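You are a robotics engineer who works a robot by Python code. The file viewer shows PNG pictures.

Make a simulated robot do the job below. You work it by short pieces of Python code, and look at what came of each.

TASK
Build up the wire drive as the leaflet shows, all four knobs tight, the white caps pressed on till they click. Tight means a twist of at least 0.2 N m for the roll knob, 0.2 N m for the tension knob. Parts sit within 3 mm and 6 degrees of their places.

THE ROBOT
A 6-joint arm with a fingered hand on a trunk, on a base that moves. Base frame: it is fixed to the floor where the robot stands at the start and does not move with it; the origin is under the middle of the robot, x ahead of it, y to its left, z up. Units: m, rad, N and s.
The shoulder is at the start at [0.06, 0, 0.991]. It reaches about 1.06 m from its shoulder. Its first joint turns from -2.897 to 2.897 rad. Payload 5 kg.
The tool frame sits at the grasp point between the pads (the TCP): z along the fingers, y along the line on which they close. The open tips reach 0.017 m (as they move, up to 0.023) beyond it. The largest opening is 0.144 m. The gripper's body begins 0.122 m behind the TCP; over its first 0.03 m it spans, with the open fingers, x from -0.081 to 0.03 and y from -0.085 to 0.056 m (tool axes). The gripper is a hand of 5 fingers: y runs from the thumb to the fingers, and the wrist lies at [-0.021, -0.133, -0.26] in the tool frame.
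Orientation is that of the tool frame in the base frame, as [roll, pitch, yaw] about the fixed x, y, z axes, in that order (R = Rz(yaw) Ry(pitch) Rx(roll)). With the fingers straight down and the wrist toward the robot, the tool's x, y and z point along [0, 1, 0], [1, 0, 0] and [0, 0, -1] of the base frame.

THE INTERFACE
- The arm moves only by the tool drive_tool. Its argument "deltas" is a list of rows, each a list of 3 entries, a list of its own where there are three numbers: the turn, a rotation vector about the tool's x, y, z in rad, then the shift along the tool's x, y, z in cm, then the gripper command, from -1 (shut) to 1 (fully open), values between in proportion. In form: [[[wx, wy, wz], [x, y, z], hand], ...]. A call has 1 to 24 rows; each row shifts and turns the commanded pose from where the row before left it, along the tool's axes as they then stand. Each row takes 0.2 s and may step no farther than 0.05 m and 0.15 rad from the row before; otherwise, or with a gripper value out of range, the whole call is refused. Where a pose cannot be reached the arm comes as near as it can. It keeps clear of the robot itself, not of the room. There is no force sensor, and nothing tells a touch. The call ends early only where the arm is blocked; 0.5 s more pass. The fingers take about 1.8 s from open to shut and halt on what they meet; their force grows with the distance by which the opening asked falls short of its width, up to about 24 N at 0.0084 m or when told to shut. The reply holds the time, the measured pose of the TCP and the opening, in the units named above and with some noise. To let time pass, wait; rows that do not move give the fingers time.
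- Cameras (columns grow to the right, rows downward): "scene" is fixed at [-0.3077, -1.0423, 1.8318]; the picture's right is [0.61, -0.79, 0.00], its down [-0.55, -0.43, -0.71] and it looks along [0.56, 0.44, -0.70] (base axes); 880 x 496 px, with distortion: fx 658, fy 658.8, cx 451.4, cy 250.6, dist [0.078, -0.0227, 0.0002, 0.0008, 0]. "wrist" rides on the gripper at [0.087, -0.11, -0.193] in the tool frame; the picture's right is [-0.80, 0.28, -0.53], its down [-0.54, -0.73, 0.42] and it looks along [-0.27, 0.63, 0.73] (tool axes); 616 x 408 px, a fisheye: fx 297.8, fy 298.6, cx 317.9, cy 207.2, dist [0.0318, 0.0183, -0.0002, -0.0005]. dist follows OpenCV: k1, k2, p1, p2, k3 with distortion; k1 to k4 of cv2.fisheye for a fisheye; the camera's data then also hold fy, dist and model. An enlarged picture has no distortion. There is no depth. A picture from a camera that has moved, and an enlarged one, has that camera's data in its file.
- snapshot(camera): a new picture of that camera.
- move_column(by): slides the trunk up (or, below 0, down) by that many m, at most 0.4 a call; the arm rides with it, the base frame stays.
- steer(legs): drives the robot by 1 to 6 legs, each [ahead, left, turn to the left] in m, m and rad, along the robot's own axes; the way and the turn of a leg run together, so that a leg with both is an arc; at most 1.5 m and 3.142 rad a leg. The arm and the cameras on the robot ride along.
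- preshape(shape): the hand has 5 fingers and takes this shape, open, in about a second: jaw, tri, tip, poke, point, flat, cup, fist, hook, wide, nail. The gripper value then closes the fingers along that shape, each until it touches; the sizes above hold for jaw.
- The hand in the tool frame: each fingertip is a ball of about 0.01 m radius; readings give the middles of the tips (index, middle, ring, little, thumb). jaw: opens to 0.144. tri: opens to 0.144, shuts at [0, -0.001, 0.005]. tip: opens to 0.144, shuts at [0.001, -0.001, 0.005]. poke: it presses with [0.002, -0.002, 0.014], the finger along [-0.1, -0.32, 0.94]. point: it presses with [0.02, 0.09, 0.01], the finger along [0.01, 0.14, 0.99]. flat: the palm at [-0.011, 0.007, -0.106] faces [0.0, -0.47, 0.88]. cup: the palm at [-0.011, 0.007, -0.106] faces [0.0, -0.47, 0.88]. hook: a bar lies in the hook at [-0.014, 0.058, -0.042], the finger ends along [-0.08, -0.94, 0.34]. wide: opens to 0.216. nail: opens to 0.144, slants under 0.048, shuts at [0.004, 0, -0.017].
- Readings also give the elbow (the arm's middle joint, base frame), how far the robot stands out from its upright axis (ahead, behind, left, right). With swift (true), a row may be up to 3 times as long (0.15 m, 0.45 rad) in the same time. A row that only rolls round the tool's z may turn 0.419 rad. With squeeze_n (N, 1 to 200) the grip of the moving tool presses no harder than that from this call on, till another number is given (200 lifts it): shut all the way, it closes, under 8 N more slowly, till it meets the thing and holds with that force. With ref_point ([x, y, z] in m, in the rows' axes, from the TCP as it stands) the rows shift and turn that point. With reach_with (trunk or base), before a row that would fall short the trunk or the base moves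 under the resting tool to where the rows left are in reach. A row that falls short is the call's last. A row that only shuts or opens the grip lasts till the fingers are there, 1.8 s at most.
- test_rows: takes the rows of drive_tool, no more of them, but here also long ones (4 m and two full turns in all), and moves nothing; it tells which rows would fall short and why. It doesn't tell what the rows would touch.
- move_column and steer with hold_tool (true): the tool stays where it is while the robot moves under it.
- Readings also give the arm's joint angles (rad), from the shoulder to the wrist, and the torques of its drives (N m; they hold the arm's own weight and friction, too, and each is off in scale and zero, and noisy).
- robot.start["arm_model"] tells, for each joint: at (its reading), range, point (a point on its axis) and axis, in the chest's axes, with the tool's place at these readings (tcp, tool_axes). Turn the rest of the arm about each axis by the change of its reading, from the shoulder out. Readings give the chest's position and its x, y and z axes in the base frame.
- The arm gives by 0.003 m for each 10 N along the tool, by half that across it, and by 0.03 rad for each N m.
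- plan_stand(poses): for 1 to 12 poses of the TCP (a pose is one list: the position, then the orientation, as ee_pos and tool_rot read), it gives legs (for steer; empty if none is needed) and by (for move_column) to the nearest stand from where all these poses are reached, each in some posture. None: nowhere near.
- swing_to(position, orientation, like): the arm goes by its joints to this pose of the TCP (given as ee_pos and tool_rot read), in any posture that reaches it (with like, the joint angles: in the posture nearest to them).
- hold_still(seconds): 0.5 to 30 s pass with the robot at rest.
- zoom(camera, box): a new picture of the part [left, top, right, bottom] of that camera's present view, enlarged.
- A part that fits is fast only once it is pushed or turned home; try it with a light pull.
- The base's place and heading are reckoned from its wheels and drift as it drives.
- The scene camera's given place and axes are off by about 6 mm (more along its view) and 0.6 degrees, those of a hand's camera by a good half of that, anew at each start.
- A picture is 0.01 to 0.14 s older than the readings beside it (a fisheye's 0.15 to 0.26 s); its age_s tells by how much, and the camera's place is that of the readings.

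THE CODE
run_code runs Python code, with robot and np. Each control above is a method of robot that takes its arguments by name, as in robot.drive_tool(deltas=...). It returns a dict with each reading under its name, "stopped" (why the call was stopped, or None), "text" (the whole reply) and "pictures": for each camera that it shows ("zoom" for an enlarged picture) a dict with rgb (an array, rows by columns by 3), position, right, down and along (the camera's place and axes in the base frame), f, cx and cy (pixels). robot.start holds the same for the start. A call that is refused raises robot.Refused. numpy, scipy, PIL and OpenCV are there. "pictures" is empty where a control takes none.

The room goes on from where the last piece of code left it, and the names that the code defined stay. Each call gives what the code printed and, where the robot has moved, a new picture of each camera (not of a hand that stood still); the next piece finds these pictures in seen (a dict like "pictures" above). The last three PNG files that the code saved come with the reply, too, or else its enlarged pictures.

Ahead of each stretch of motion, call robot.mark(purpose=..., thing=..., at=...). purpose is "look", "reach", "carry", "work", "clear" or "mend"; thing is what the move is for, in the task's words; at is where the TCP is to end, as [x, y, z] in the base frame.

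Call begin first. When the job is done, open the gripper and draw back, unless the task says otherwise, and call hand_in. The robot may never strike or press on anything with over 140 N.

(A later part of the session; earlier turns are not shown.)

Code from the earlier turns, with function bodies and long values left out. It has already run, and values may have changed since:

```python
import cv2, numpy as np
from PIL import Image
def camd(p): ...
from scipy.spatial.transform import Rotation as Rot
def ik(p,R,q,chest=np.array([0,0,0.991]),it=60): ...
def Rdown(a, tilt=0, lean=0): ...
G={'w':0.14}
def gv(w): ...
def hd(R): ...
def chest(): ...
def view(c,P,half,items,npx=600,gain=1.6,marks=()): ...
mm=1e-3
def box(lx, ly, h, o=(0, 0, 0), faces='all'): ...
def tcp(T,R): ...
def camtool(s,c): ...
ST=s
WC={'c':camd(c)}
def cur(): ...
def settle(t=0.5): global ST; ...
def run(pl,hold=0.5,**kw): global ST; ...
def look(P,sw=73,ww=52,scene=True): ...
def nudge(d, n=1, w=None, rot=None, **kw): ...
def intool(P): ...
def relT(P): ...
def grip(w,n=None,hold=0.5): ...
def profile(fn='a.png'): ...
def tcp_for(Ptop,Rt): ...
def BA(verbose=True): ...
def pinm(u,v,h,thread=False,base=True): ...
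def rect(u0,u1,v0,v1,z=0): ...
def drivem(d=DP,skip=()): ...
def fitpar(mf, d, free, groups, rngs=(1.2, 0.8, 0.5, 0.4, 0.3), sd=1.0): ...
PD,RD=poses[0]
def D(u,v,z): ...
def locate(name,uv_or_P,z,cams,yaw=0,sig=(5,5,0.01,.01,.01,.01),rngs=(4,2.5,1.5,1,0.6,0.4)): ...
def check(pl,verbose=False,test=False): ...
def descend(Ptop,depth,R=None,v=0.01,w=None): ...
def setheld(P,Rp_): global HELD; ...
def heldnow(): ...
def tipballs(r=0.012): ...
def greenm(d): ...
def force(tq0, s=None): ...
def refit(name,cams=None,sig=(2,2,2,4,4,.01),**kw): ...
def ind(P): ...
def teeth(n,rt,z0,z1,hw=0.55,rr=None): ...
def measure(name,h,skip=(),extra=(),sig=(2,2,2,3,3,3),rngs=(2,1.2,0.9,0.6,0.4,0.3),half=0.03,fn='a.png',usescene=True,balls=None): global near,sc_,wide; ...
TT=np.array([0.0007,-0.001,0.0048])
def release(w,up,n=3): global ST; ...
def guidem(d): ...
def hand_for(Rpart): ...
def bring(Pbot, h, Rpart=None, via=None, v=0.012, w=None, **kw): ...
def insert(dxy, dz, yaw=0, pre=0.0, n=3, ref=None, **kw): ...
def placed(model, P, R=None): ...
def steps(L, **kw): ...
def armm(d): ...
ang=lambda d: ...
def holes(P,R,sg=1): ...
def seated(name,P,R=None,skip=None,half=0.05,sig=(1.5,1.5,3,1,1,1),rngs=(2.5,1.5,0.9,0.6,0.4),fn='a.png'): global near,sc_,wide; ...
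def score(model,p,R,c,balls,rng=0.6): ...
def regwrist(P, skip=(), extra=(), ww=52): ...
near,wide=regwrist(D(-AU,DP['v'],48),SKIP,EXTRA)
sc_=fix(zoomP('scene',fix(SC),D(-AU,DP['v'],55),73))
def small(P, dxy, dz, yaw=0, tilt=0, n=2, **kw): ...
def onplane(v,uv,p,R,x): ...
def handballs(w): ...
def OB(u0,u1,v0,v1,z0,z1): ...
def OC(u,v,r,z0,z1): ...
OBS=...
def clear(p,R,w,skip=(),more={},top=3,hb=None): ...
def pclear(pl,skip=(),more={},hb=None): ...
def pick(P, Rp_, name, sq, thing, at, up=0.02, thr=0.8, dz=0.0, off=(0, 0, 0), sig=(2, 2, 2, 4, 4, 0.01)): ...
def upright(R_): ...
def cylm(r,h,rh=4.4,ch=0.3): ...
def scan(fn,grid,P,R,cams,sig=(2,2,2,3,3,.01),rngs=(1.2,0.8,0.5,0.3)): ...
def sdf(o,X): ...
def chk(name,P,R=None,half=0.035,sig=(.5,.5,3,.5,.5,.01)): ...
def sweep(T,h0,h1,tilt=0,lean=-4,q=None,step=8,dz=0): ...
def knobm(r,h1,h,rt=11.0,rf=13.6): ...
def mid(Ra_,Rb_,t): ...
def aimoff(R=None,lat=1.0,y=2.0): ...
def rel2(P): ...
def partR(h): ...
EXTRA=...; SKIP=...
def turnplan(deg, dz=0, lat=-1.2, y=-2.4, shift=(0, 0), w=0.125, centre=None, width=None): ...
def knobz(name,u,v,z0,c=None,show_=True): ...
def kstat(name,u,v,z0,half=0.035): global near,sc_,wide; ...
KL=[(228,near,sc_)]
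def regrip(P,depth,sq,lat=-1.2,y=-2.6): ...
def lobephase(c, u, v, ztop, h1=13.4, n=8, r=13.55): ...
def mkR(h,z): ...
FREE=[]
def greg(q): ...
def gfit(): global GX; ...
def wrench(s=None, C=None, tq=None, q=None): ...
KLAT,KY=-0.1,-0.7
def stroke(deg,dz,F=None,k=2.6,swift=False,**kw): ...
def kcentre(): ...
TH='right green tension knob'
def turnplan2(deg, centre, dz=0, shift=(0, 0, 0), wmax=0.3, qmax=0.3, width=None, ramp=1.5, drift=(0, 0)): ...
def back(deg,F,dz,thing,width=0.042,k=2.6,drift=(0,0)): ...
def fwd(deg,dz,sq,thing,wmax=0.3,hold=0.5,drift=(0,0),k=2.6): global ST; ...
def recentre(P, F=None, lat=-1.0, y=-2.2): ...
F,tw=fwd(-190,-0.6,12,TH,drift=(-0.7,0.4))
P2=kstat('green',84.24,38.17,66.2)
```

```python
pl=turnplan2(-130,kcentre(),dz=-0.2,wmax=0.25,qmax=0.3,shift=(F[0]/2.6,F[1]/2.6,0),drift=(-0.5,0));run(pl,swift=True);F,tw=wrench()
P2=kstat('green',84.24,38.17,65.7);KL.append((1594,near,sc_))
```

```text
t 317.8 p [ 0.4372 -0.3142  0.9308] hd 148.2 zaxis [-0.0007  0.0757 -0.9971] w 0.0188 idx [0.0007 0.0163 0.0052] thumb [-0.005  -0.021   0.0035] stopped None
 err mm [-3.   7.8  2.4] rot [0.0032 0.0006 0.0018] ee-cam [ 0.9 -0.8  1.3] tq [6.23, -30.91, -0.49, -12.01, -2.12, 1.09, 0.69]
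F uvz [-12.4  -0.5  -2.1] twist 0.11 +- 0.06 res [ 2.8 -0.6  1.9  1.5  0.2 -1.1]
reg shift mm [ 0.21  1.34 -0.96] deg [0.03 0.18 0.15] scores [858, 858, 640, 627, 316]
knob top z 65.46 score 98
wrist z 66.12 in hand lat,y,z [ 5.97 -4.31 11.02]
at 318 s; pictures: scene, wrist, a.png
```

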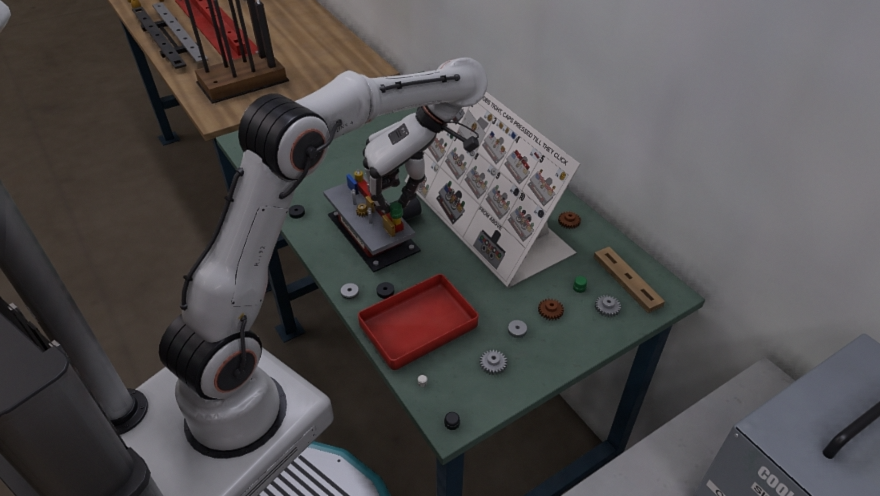

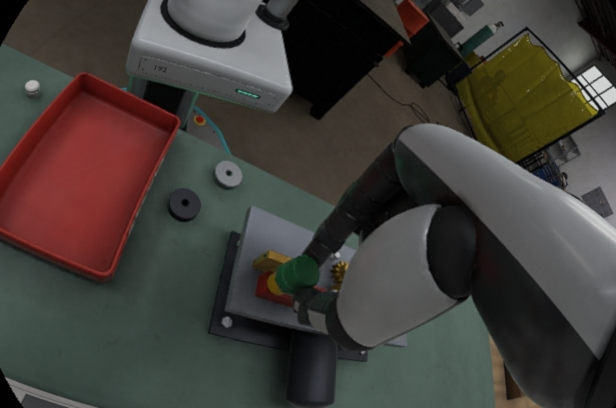

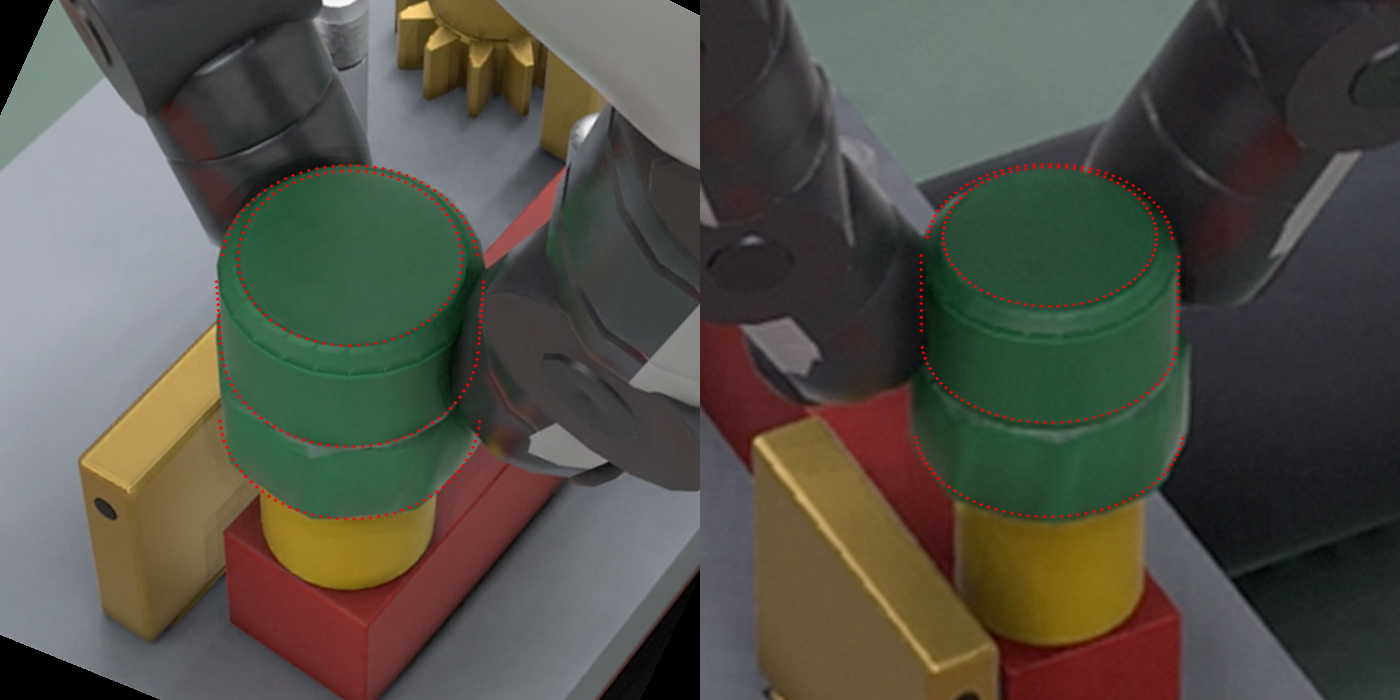

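```python
def reseat(deg,Ptop,depth,thing,F=None,width=0.042,lat=-0.8,y=-2.0,tilt=0,lean=-4,k=2.0):
    # open, swing back by deg and end upright and centred on the knob
    robot.mark(purpose='reach',thing=thing,at=list(Ptop-[0,0,depth*mm]))
    release(width,0);settle(0.5) if False else WC.__setitem__('c',camd(robot.snapshot(camera='wrist')['pictures']['wrist']))
    regwrist(Ptop-[0,0,0.01],SKIP,EXTRA);print('after opening',rel2(Ptop))
    p,R=cur();h=hd(R);n=max(2,int(np.ceil(abs(deg)/14))+1);k_=np.arange(n)+0.5;sp=np.minimum(1,np.minimum(k_,n-k_)/1.5);s=np.r_[0,np.cumsum(sp/sp.sum())]
    Rn=Rdown(h,tilt,lean);tp=lambda R_:tcp(Ptop-aimoff(R_,lat,y)-[0,0,depth*mm],R_)
    e=p-tp(Rn);eR=Rot.from_matrix(Rn.T@R).as_rotvec();PP=[];RM=[]
    for t in s:
        R_=Rdown(h+deg*t,tilt,lean);f=max(0,1-t*2);PP.append(tp(R_)+e*f);RM.append(R_@Rot.from_rotvec(eR*(1-t)).as_matrix())
    rows=[[Rot.from_matrix(RM[i].T@RM[i+1]).as_rotvec().round(6).tolist(),(100*RM[i].T@(PP[i+1]-PP[i])).round(4).tolist(),gv(width)] for i in range(n)]
    pl=dict(rows=rows,P=np.array(PP),R=np.array(RM),w=width);check(pl);run(pl,swift=True)
reseat(65,D(84.24,38.17,65.9),9.5,TH)
wrench();P2=kstat('green',84.24,38.17,65.7)
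r=robot.snapshot(camera='wrist');print([k for k in r.keys()])
```

```text
reg shift mm [-0.67  2.16 -0.35] deg [0.07 0.05 0.1 ] scores [857, 444, 321, 320, 316]
after opening [ 0.48 -1.65 10.9 ]
rows 6 ikerr 0.0000 maxdq 0.28 sv 0.053 q4 1.27..1.36 q [-0.25  0.54  0.    1.35 -1.21  2.49  1.83] leaf ('wrist', np.float64(0.121))
t 321.6 p [ 0.4362 -0.3245  0.9318] hd -146.9 zaxis [-0.0566 -0.0369 -0.9977] w 0.0441 idx [-0.0002  0.0321  0.0061] thumb [-0.0003 -0.0334  0.0034] stopped None
 err mm [-0.1 -2.   0.7] rot [ 0.0011 -0.0019 -0.0034] ee-cam [ 0.  -0.1  0.5] tq [-0.02, -29.67, -0.62, -12.18, -1.11, 0.62, 0.02]
F uvz [-1.5  1.  -0.4] twist -0.06 +- 0.05 res [-1.7  0.7  0.5 -1.   0.1  0.6]
reg shift mm [ 0.29 -0.59 -0.41] deg [0.04 0.27 0.18] scores [1076, 1071, 1071, 751, 376]
knob top z 63.98 score 40
wrist z 66.32 in hand lat,y,z [-3.1  -3.19  9.68]
['stopped', 'text', 'taken', 'pictures']
at 322 s; pictures: scene, wrist, a.png
```

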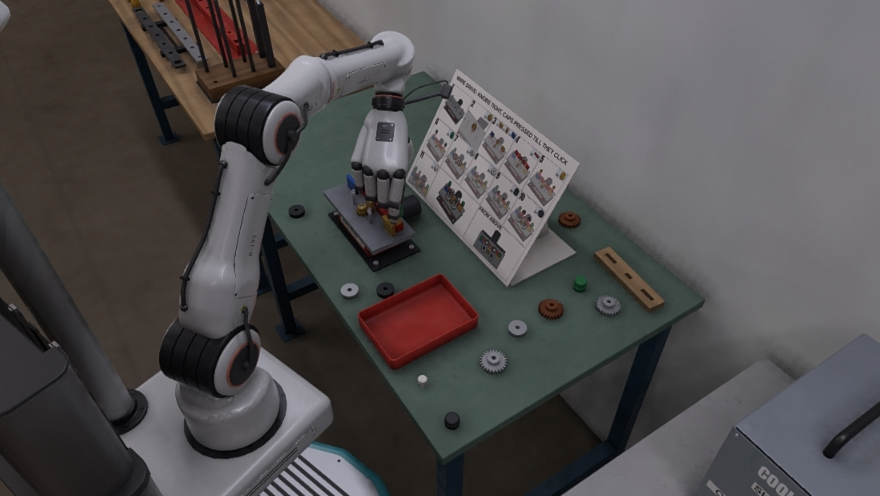

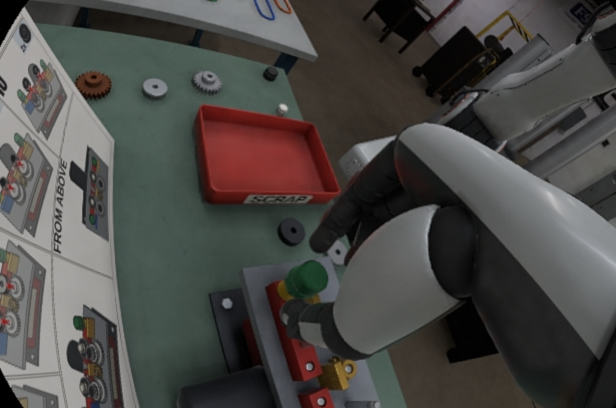

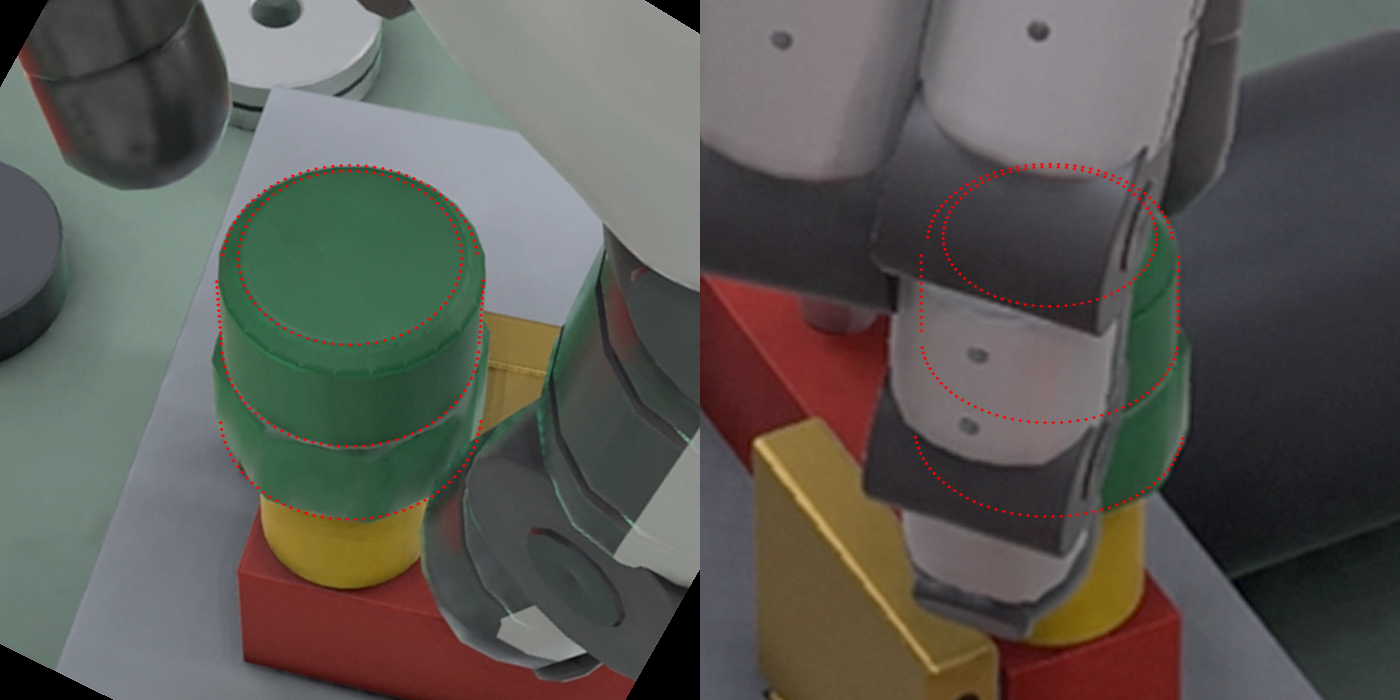

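```python
def addfree():
    FREE.append((np.array(ST['joint angles']),np.array(ST['joint torques'])));gfit()
addfree()
KL.append(('seated',near,sc_))
robot.mark(purpose='work',thing=TH,at=list(kcentre()))
regrip(P2,9.7,200,lat=-1.3,y=-2.4);F,tw0=wrench()
def twist(deg,F,k=2.6,n=None):
    pl=turnplan2(deg,kcentre(),wmax=0.1,qmax=0.3,shift=tuple(np.r_[F[:2]/k,0]*max(1,15/abs(deg))),ramp=1.0);run(pl);return wrench()
F,tw=twist(-15,F*0.7)
P2=kstat('green',84.24,38.17,65.7);KL.append(('t1',near,sc_))
```

```text
rms [0.16 0.48 0.22 0.05 0.04 0.03]
t 323.6 p [ 0.436  -0.3217  0.9313] hd -147.1 zaxis [-0.0558 -0.0357 -0.9978] w 0.0194 idx [0.0014 0.017  0.0058] thumb [ 0.0006 -0.0229  0.0042] stopped None
 err mm [-0.2  1.5  0. ] rot [ 0.0005 -0.0056 -0.0057] ee-cam [-0.9 -0.7  0.6] tq [-0.08, -30.9, -0.46, -12.63, -1.11, 0.45, 0.08]
F uvz [ 0.3 -0.8 -0.3] twist 0.06 +- 0.05 res [-0.5 -1.5  1.1  0.2 -0.6  0.4]
t 325.2 p [ 0.435  -0.3241  0.9321] hd -161.2 zaxis [-0.0634 -0.0235 -0.9977] w 0.018 idx [0.0012 0.0175 0.0046] thumb [-0.0042 -0.0222  0.0041] stopped None
 err mm [-0.7 -2.9  0.8] rot [-0.0023 -0.0002  0.0147] ee-cam [-0.1 -0.9 -0.6] tq [-1.52, -31.72, -0.31, -12.13, 0.64, 1.84, -0.03]
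F uvz [ 2.9  2.8 -0.3] twist 0.24 +- 0.06 res [ 0.9 -1.7  0.7  1.  -0.6 -0.1]
reg shift mm [ 0.11  0.08 -2.05] deg [0.19 0.42 0.07] scores [1214, 1214, 1213, 835, 390]
knob top z 65.44 score 39
wrist z 65.76 in hand lat,y,z [-2.62 -3.4  10.4 ]
at 325 s; pictures: scene, wrist, a.png
```

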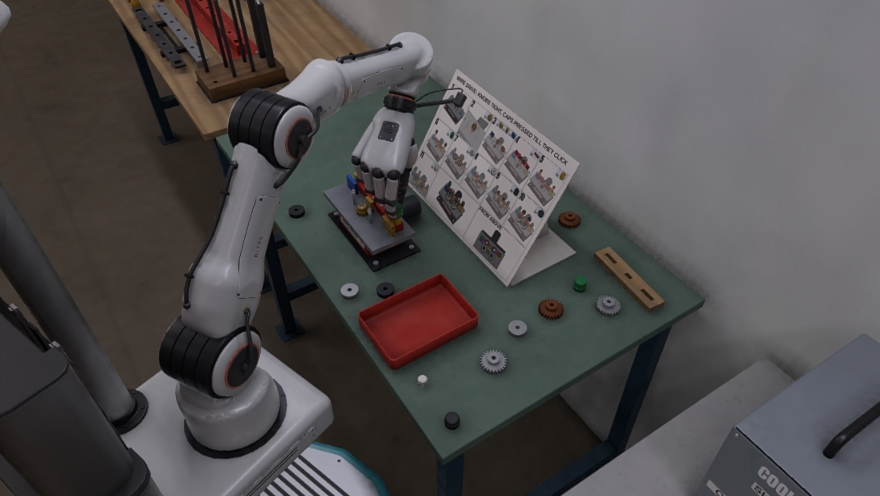

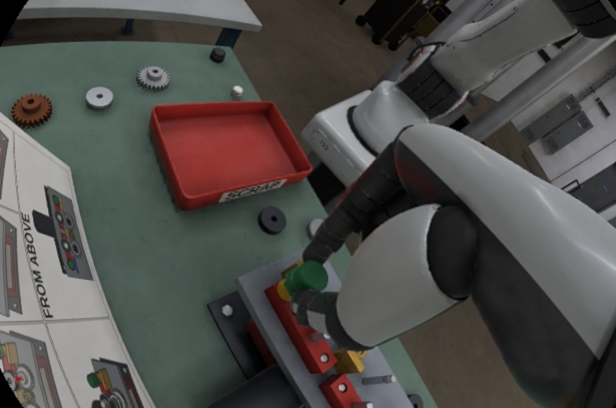

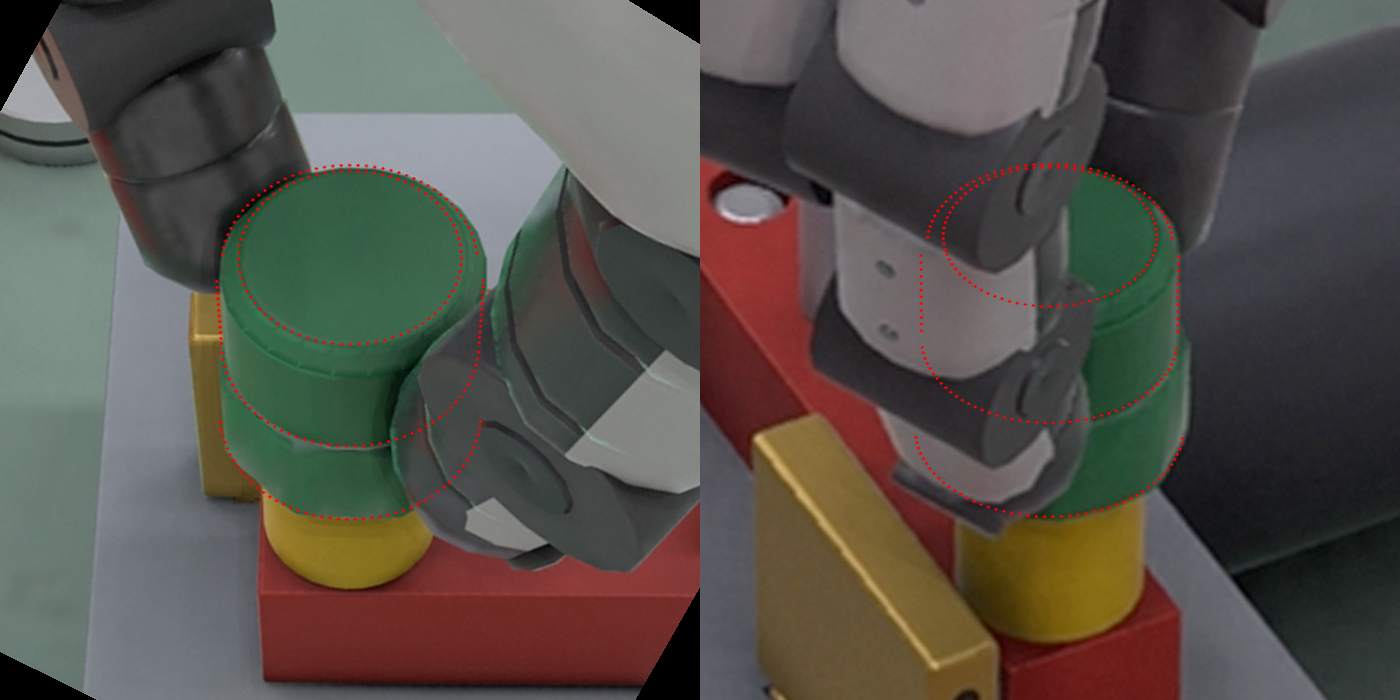

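```python
F,tw=twist(-9,F*0)
P2=kstat('green',84.24,38.17,65.7);KL.append(('t2',near,sc_))
Image.fromarray(np.hstack([view(k[2],D(84.24,38.17,50),0.02,[],500) for k in KL[-4:]])).save('b.png')
```

```text
t 326.8 p [ 0.4353 -0.3211  0.9318] hd -170.4 zaxis [-0.0652 -0.011  -0.9978] w 0.0181 idx [0.0029 0.0178 0.006 ] thumb [-0.0028 -0.0216  0.0044] stopped None
 err mm [0.  2.8 1.7] rot [-0.0022 -0.0082 -0.0038] ee-cam [0.  0.4 0. ] tq [0.26, -30.66, -0.55, -13.33, -0.58, 0.83, 0.18]
F uvz [ 0.1 -1.8 -0.3] twist 0.19 +- 0.06 res [-1.   0.9 -0.3 -0.8  0.2  0.3]
reg shift mm [-0.37 -0.63 -1.35] deg [-0.    0.48  0.26] scores [1282, 1281, 1005, 839, 562]
knob top z 65.51 score 57
wrist z 65.86 in hand lat,y,z [-0.87 -2.92 10.1 ]
at 327 s; pictures: scene, wrist, a.png, b.png
```

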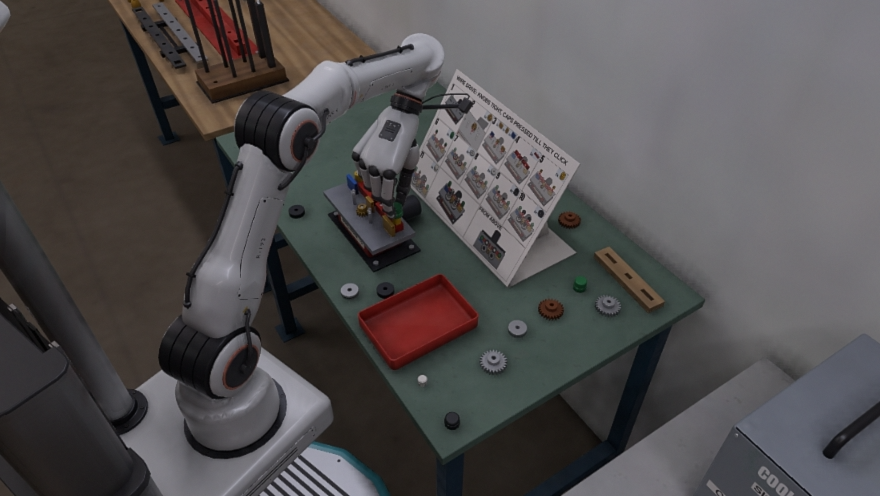

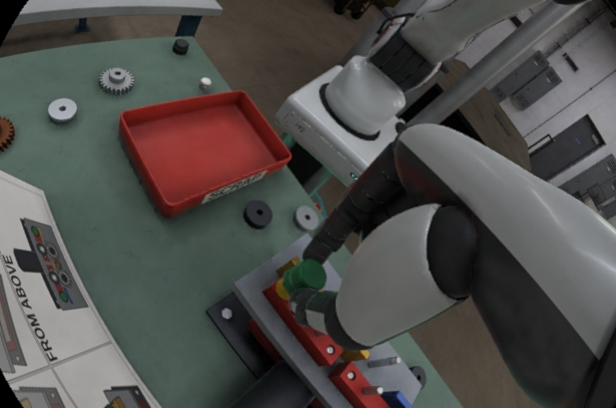

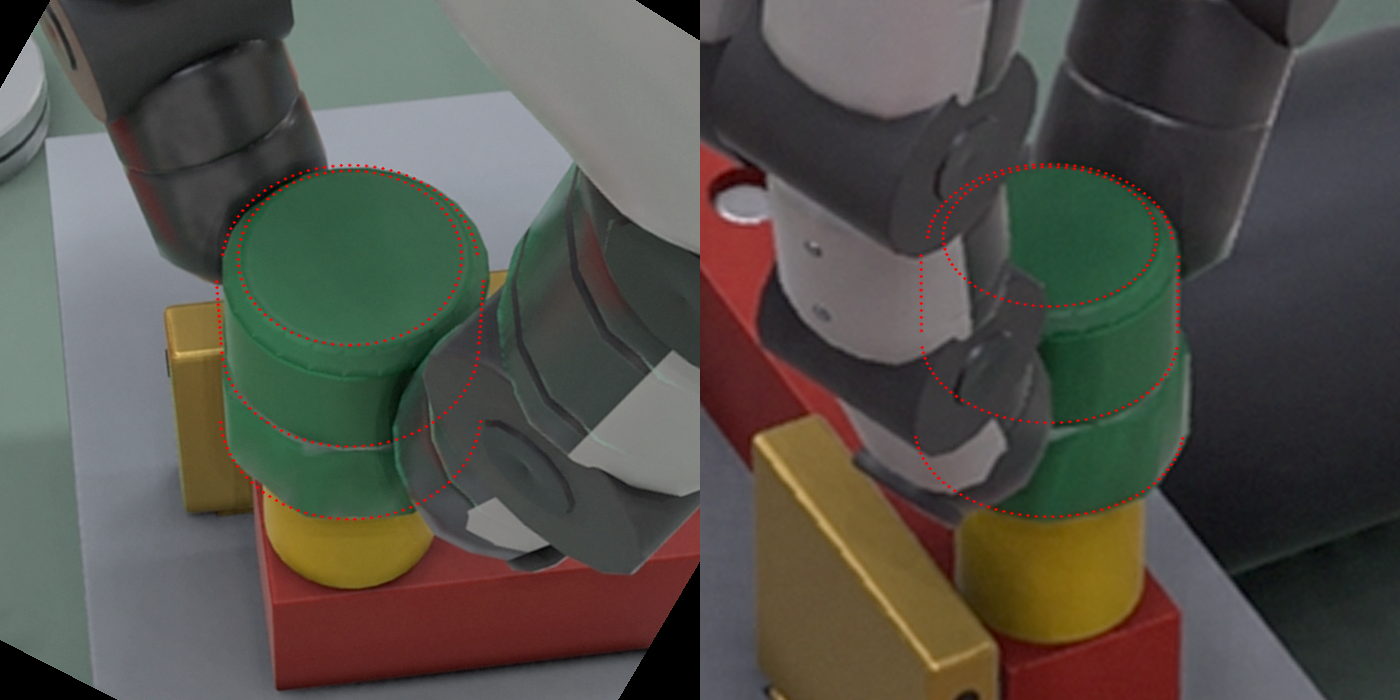

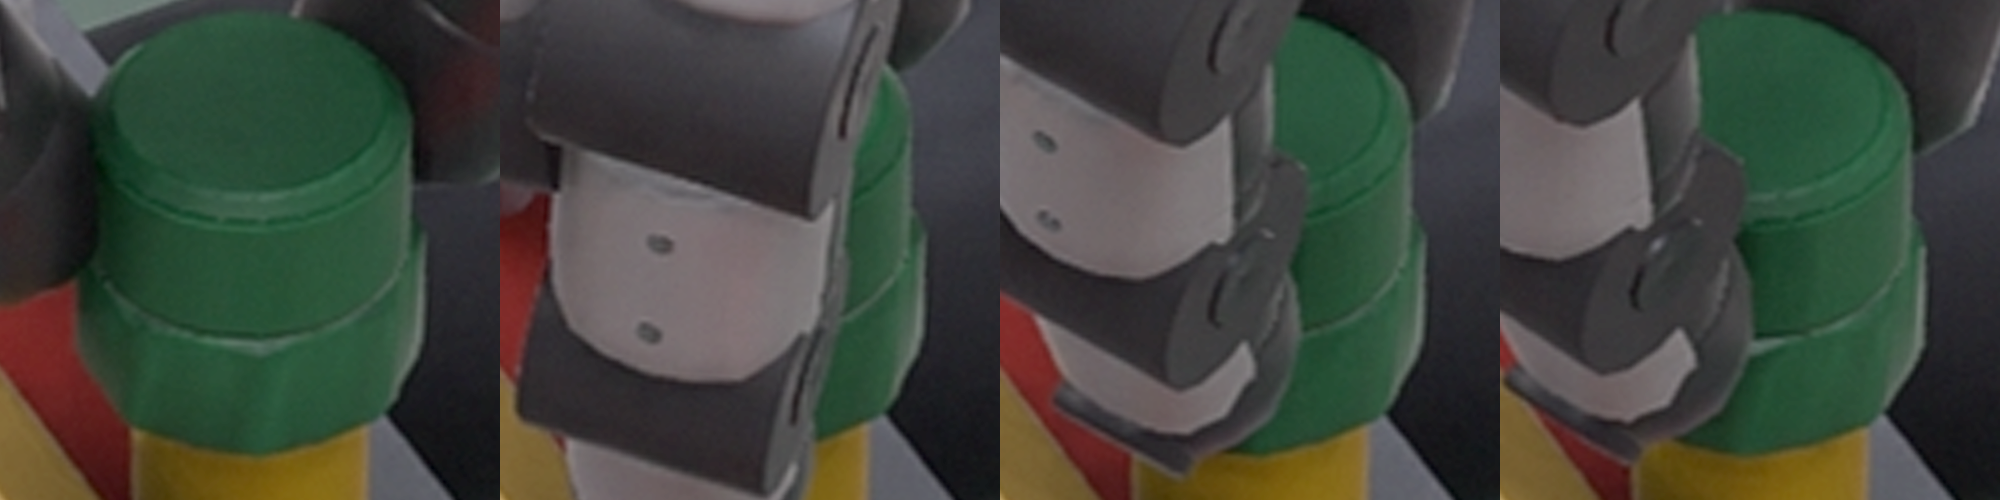

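```python
OBS.pop('kR',None)
p,R=cur();print(clear(p-[0,0,0.0085],R,0.038,skip=['tR'],top=3))
reseat(12,D(84.24,38.17,65.7),18.5,TH,width=0.038,lat=-1.0,y=-2.4)
wrench();P2=kstat('green',84.24,38.17,65.7)
```

```text
[(7.7, 'thumb', 'slR'), (8.4, 'idx', 'gR'), (18.9, 'thumb', 'aR')]
reg shift mm [-1.07  1.02 -2.66] deg [0.12 0.49 0.34] scores [1212, 867, 856, 705, 565]
after opening [-0.17 -2.51  9.73]
rows 2 ikerr 0.0000 maxdq 0.07 sv 0.055 q4 1.29..1.31 q [-0.2   0.58  0.    1.31 -1.14  2.55  1.94] leaf ('cam', np.float64(0.121))
t 329.7 p [ 0.4374 -0.3223  0.9248] hd -158.8 zaxis [-0.0565 -0.0248 -0.9981] w 0.0391 idx [0.0009 0.0299 0.0063] thumb [ 0.0006 -0.0311  0.0036] stopped None
 err mm [1.7 0.  2.9] rot [ 0.0005 -0.0085 -0.0055] ee-cam [-0.8 -1.5 -0.4] tq [0.2, -29.88, -0.58, -12.45, -0.7, 0.8, 0.0]
F uvz [-0.2  0.   0.8] twist 0.02 +- 0.06 res [ 0.8  0.4 -0.6  0.2  0.3 -0.4]
reg shift mm [-1.02 -0.22 -1.75] deg [0.02 0.27 0.21] scores [1089, 1089, 846, 826, 356]
knob top z 65.61 score 54
wrist z 66.33 in hand lat,y,z [-1.47 -1.79 17.97]
at 330 s; pictures: scene, wrist, a.png
```

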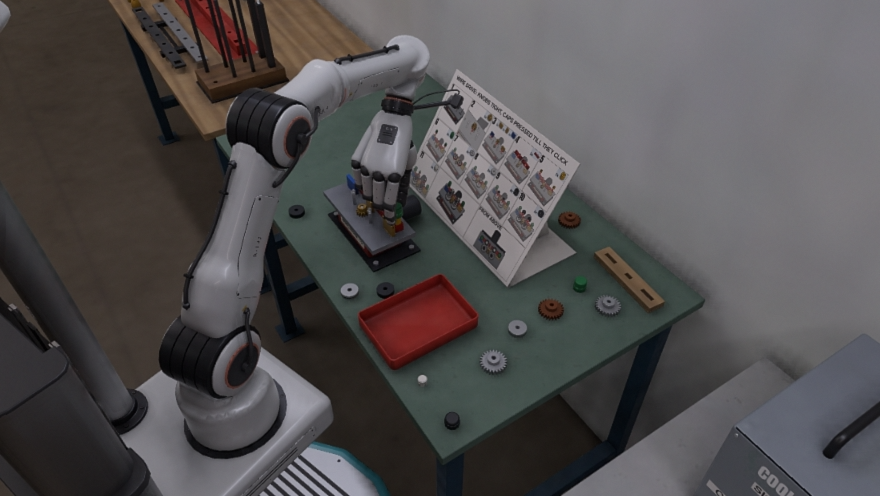

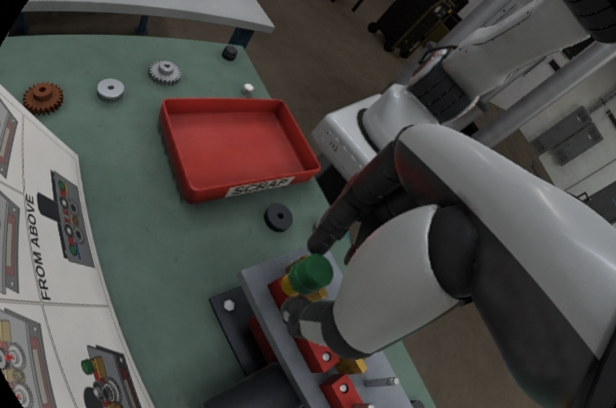

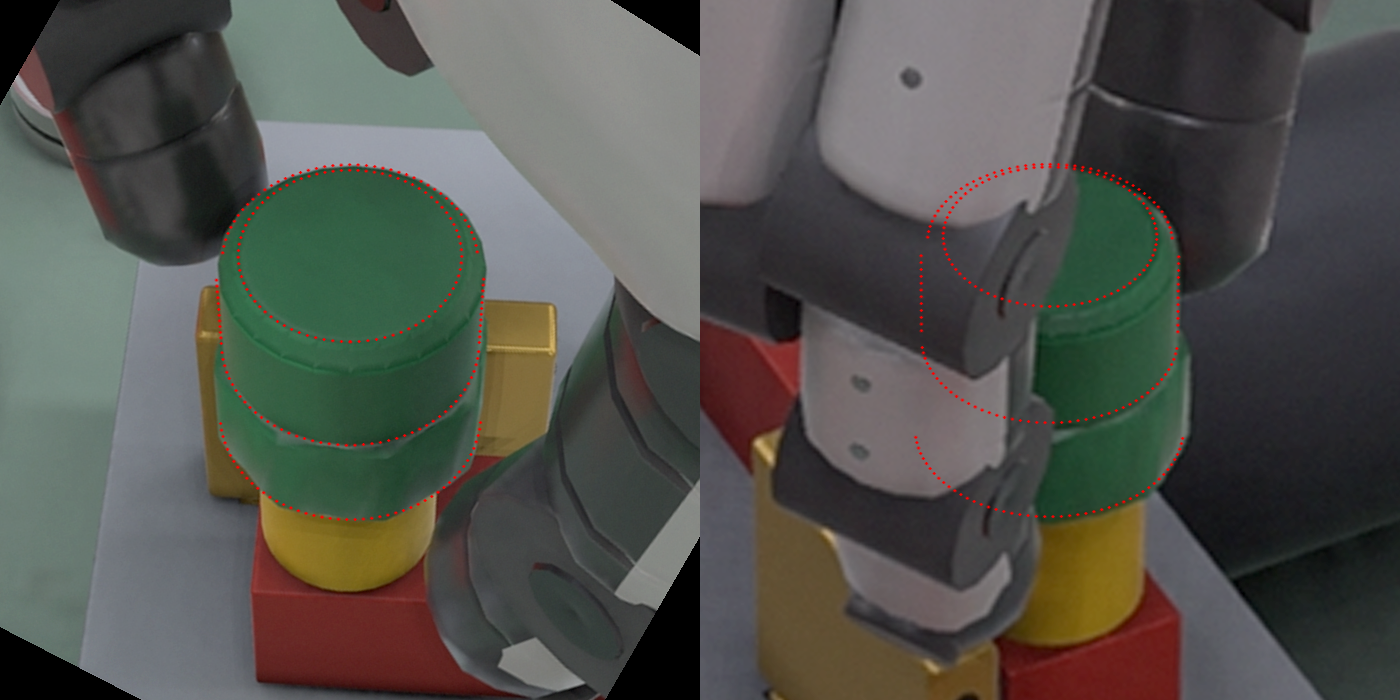

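```python
addfree()
robot.mark(purpose='work',thing=TH,at=list(kcentre()))
grip(0,200,hold=0);F,tw0=wrench()
F,tw=twist(-14,F*0)
P2=kstat('green',84.24,38.17,65.7);KL.append(('t3',near,sc_))
```

```text
rms [0.16 0.48 0.22 0.05 0.04 0.03]
t 331.0 p [ 0.4375 -0.3224  0.9245] hd -158.7 zaxis [-0.0568 -0.0247 -0.9981] w 0.0257 idx [0.0001 0.02   0.0056] thumb [ 0.     -0.0215  0.0042] stopped None
 err mm [1.1 0.2 1.4] rot [-0.0003 -0.0044 -0.0034] ee-cam [-0.8 -1.4 -0.6] tq [-0.09, -30.46, -0.46, -12.89, -0.76, 0.81, 0.1]
F uvz [ 0.3 -0.8 -0.4] twist 0.11 +- 0.06 res [-0.7  0.4  0.  -0.4  0.1  0.2]
t 332.8 p [ 0.4357 -0.3238  0.9233] hd -172.6 zaxis [-0.0646 -0.0146 -0.9978] w 0.0224 idx [0.0032 0.019  0.005 ] thumb [-0.002  -0.0232  0.0037] stopped None
 err mm [-1.9 -1.8 -1.1] rot [-0.0039  0.0029  0.0025] ee-cam [ 2.1 -1.1  1.3] tq [-0.66, -31.67, -0.15, -12.36, 0.09, 1.31, -0.03]
F uvz [ 1.   0.5 -0.2] twist 0.03 +- 0.06 res [-0.3 -1.   0.6  0.2 -0.5  0.3]
reg shift mm [ 0.93  0.8  -0.85] deg [-0.04  0.35  0.25] scores [1219, 1212, 1211, 1209, 553]
knob top z 65.45 score 59
wrist z 66.02 in hand lat,y,z [-2.58 -1.44 18.21]
at 333 s; pictures: scene, wrist, a.png
```

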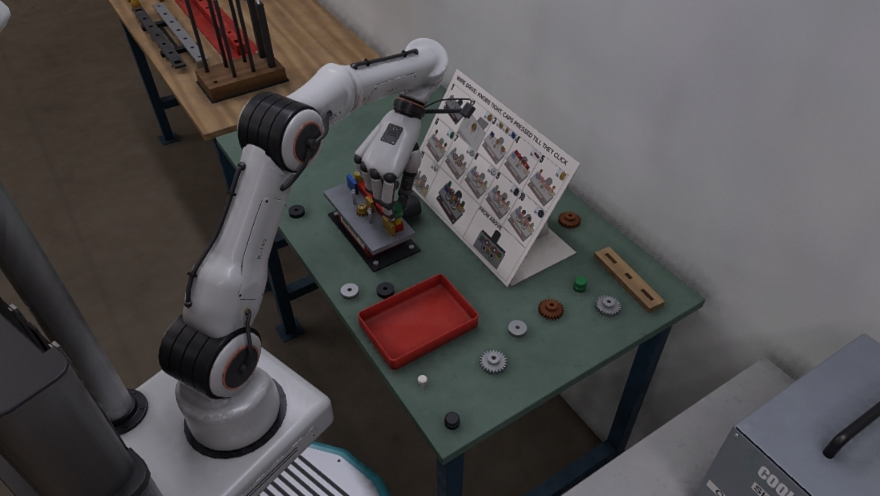

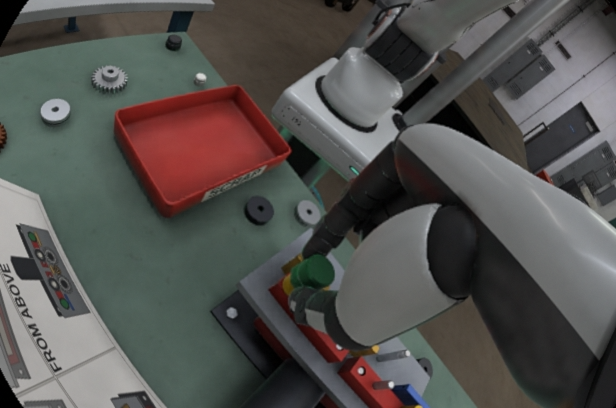

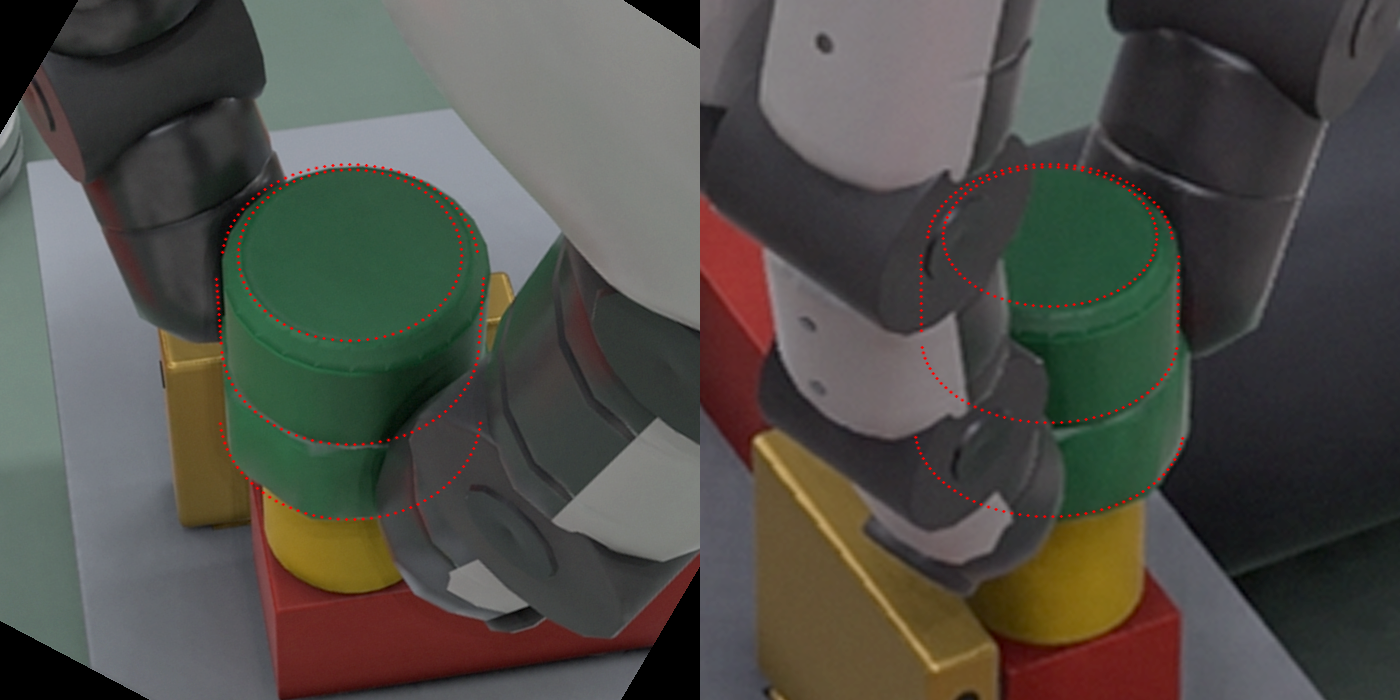

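```python
def avgw(n=8):
    global ST
    T=[];Q=[]
    for i in range(n):
        ST=robot.hold_still(seconds=0.5);T.append(ST['joint torques']);Q.append(ST['joint angles'])
    T=np.array(T);print('mean',T.mean(0).round(3),'sd',T.std(0,ddof=1).round(3))
    global LASTW;LASTW=(np.mean(Q,0),T.mean(0))
    return wrench(q=np.mean(Q,0),tq=T.mean(0)),T
(F,tw),T=avgw(8);print(T);print(ST['fingertips'])
```

```text
mean [ -1.254 -31.341  -0.588 -12.429   0.428   1.604  -0.015] sd [0.112 0.202 0.132 0.147 0.051 0.058 0.021]
F uvz [ 2.2  0.9 -0. ] twist 0.13 +- 0.06 res [-0.8 -0.6  0.5 -0.1 -0.4  0.5]
[[ -1.23 -31.27  -0.71 -12.55   0.33   1.68  -0.05]
 [ -1.27 -31.53  -0.65 -12.2    0.46   1.67  -0.04]
 [ -1.33 -31.69  -0.6  -12.51   0.4    1.5   -0.02]
 [ -1.07 -31.36  -0.63 -12.48   0.41   1.63  -0.01]
 [ -1.15 -31.29  -0.45 -12.2    0.41   1.59   0.  ]
 [ -1.32 -31.38  -0.47 -12.44   0.45   1.6    0.  ]
 [ -1.43 -31.05  -0.41 -12.48   0.49   1.57  -0.01]
 [ -1.23 -31.16  -0.78 -12.57   0.47   1.59   0.01]]
[[0.0032, 0.019, 0.005], [-0.0119, -0.0022, -0.0829], [-0.0346, -0.0061, -0.0931], [-0.0524, -0.0082, -0.1], [0.0021, -0.0216, 0.0044]]
at 337 s; pictures: scene, wrist
```

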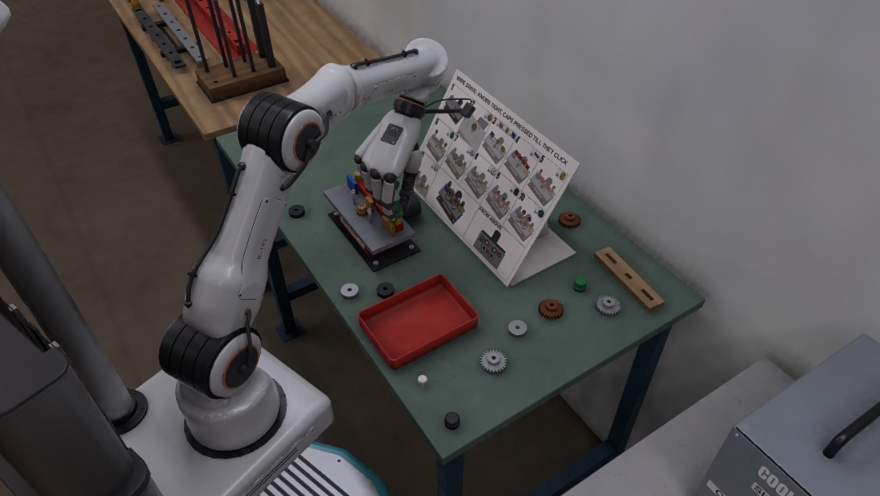

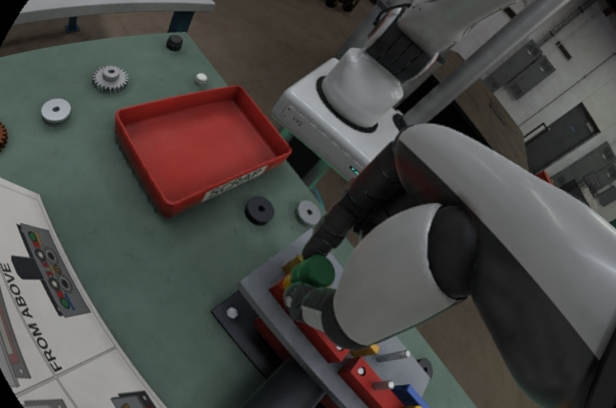

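```python
def brisk(deg,n=3,shift=(0,0),**kw):
    global ST
    p,R=cur();C=kcentre();PP=[p];RM=[R]
    for i in range(1,n+1):
        Q=Rot.from_rotvec(RD[:,2]*np.radians(deg)*i/n).as_matrix();PP.append(C+Q@(p-C)+RD@np.r_[shift,0]*mm*min(1,i/2));RM.append(Q@R)
    rows=[[Rot.from_matrix(RM[i].T@RM[i+1]).as_rotvec().round(6).tolist(),(100*RM[i].T@(PP[i+1]-PP[i])).round(4).tolist(),-1] for i in range(n)]
    t0=ST['time'] if 'time' in ST else None
    run(dict(rows=rows,P=np.array(PP),R=np.array(RM),w=0),hold=0,swift=True,**kw);return wrench()
F,tw=brisk(-33)
ST=robot.hold_still(seconds=0.5);wrench();print(ST['fingertips'][0],ST['fingertips'][4]);WC['c']=camd(robot.snapshot(camera='wrist')['pictures']['wrist'])
P2=kstat('green',84.24,38.17,65.7);KL.append(('t4',near,sc_))
Image.fromarray(np.hstack([view(k[2],D(84.24,38.17,50),0.02,[],500) for k in (KL[-6],KL[-3],KL[-2],KL[-1])])).save('b.png')
```

```text
t 337.8 p [ 0.4364 -0.3222  0.9234] hd 154.5 zaxis [-0.0629  0.0244 -0.9977] w 0.0225 idx [0.0002 0.0209 0.005 ] thumb [-0.0027 -0.0218  0.0038] stopped None
 err mm [-0.7  0.1  0.9] rot [-0.0007 -0.0065 -0.0019] ee-cam [-0.1 -1.9 -0.1] tq [-2.63, -31.67, -0.6, -14.03, 2.19, 2.56, -0.07]
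F uvz [ 5.5 -1.1 -0.6] twist 0.25 +- 0.07 res [-2.9 -0.7 -0.6 -1.2 -0.7  1.3]
F uvz [ 4.6 -3.2  1. ] twist 0.43 +- 0.07 res [ 0.4 -0.9  0.7  0.4 -0.2 -0.1]
[0.0002, 0.0209, 0.005] [-0.0027, -0.0218, 0.0038]
reg shift mm [-0.17  1.4  -0.76] deg [0.14 0.26 0.29] scores [918, 585, 580, 391, 368]
knob top z 65.55 score 96
wrist z 65.99 in hand lat,y,z [-1.58 -1.3  18.16]
at 338 s; pictures: scene, wrist, a.png, b.png
```

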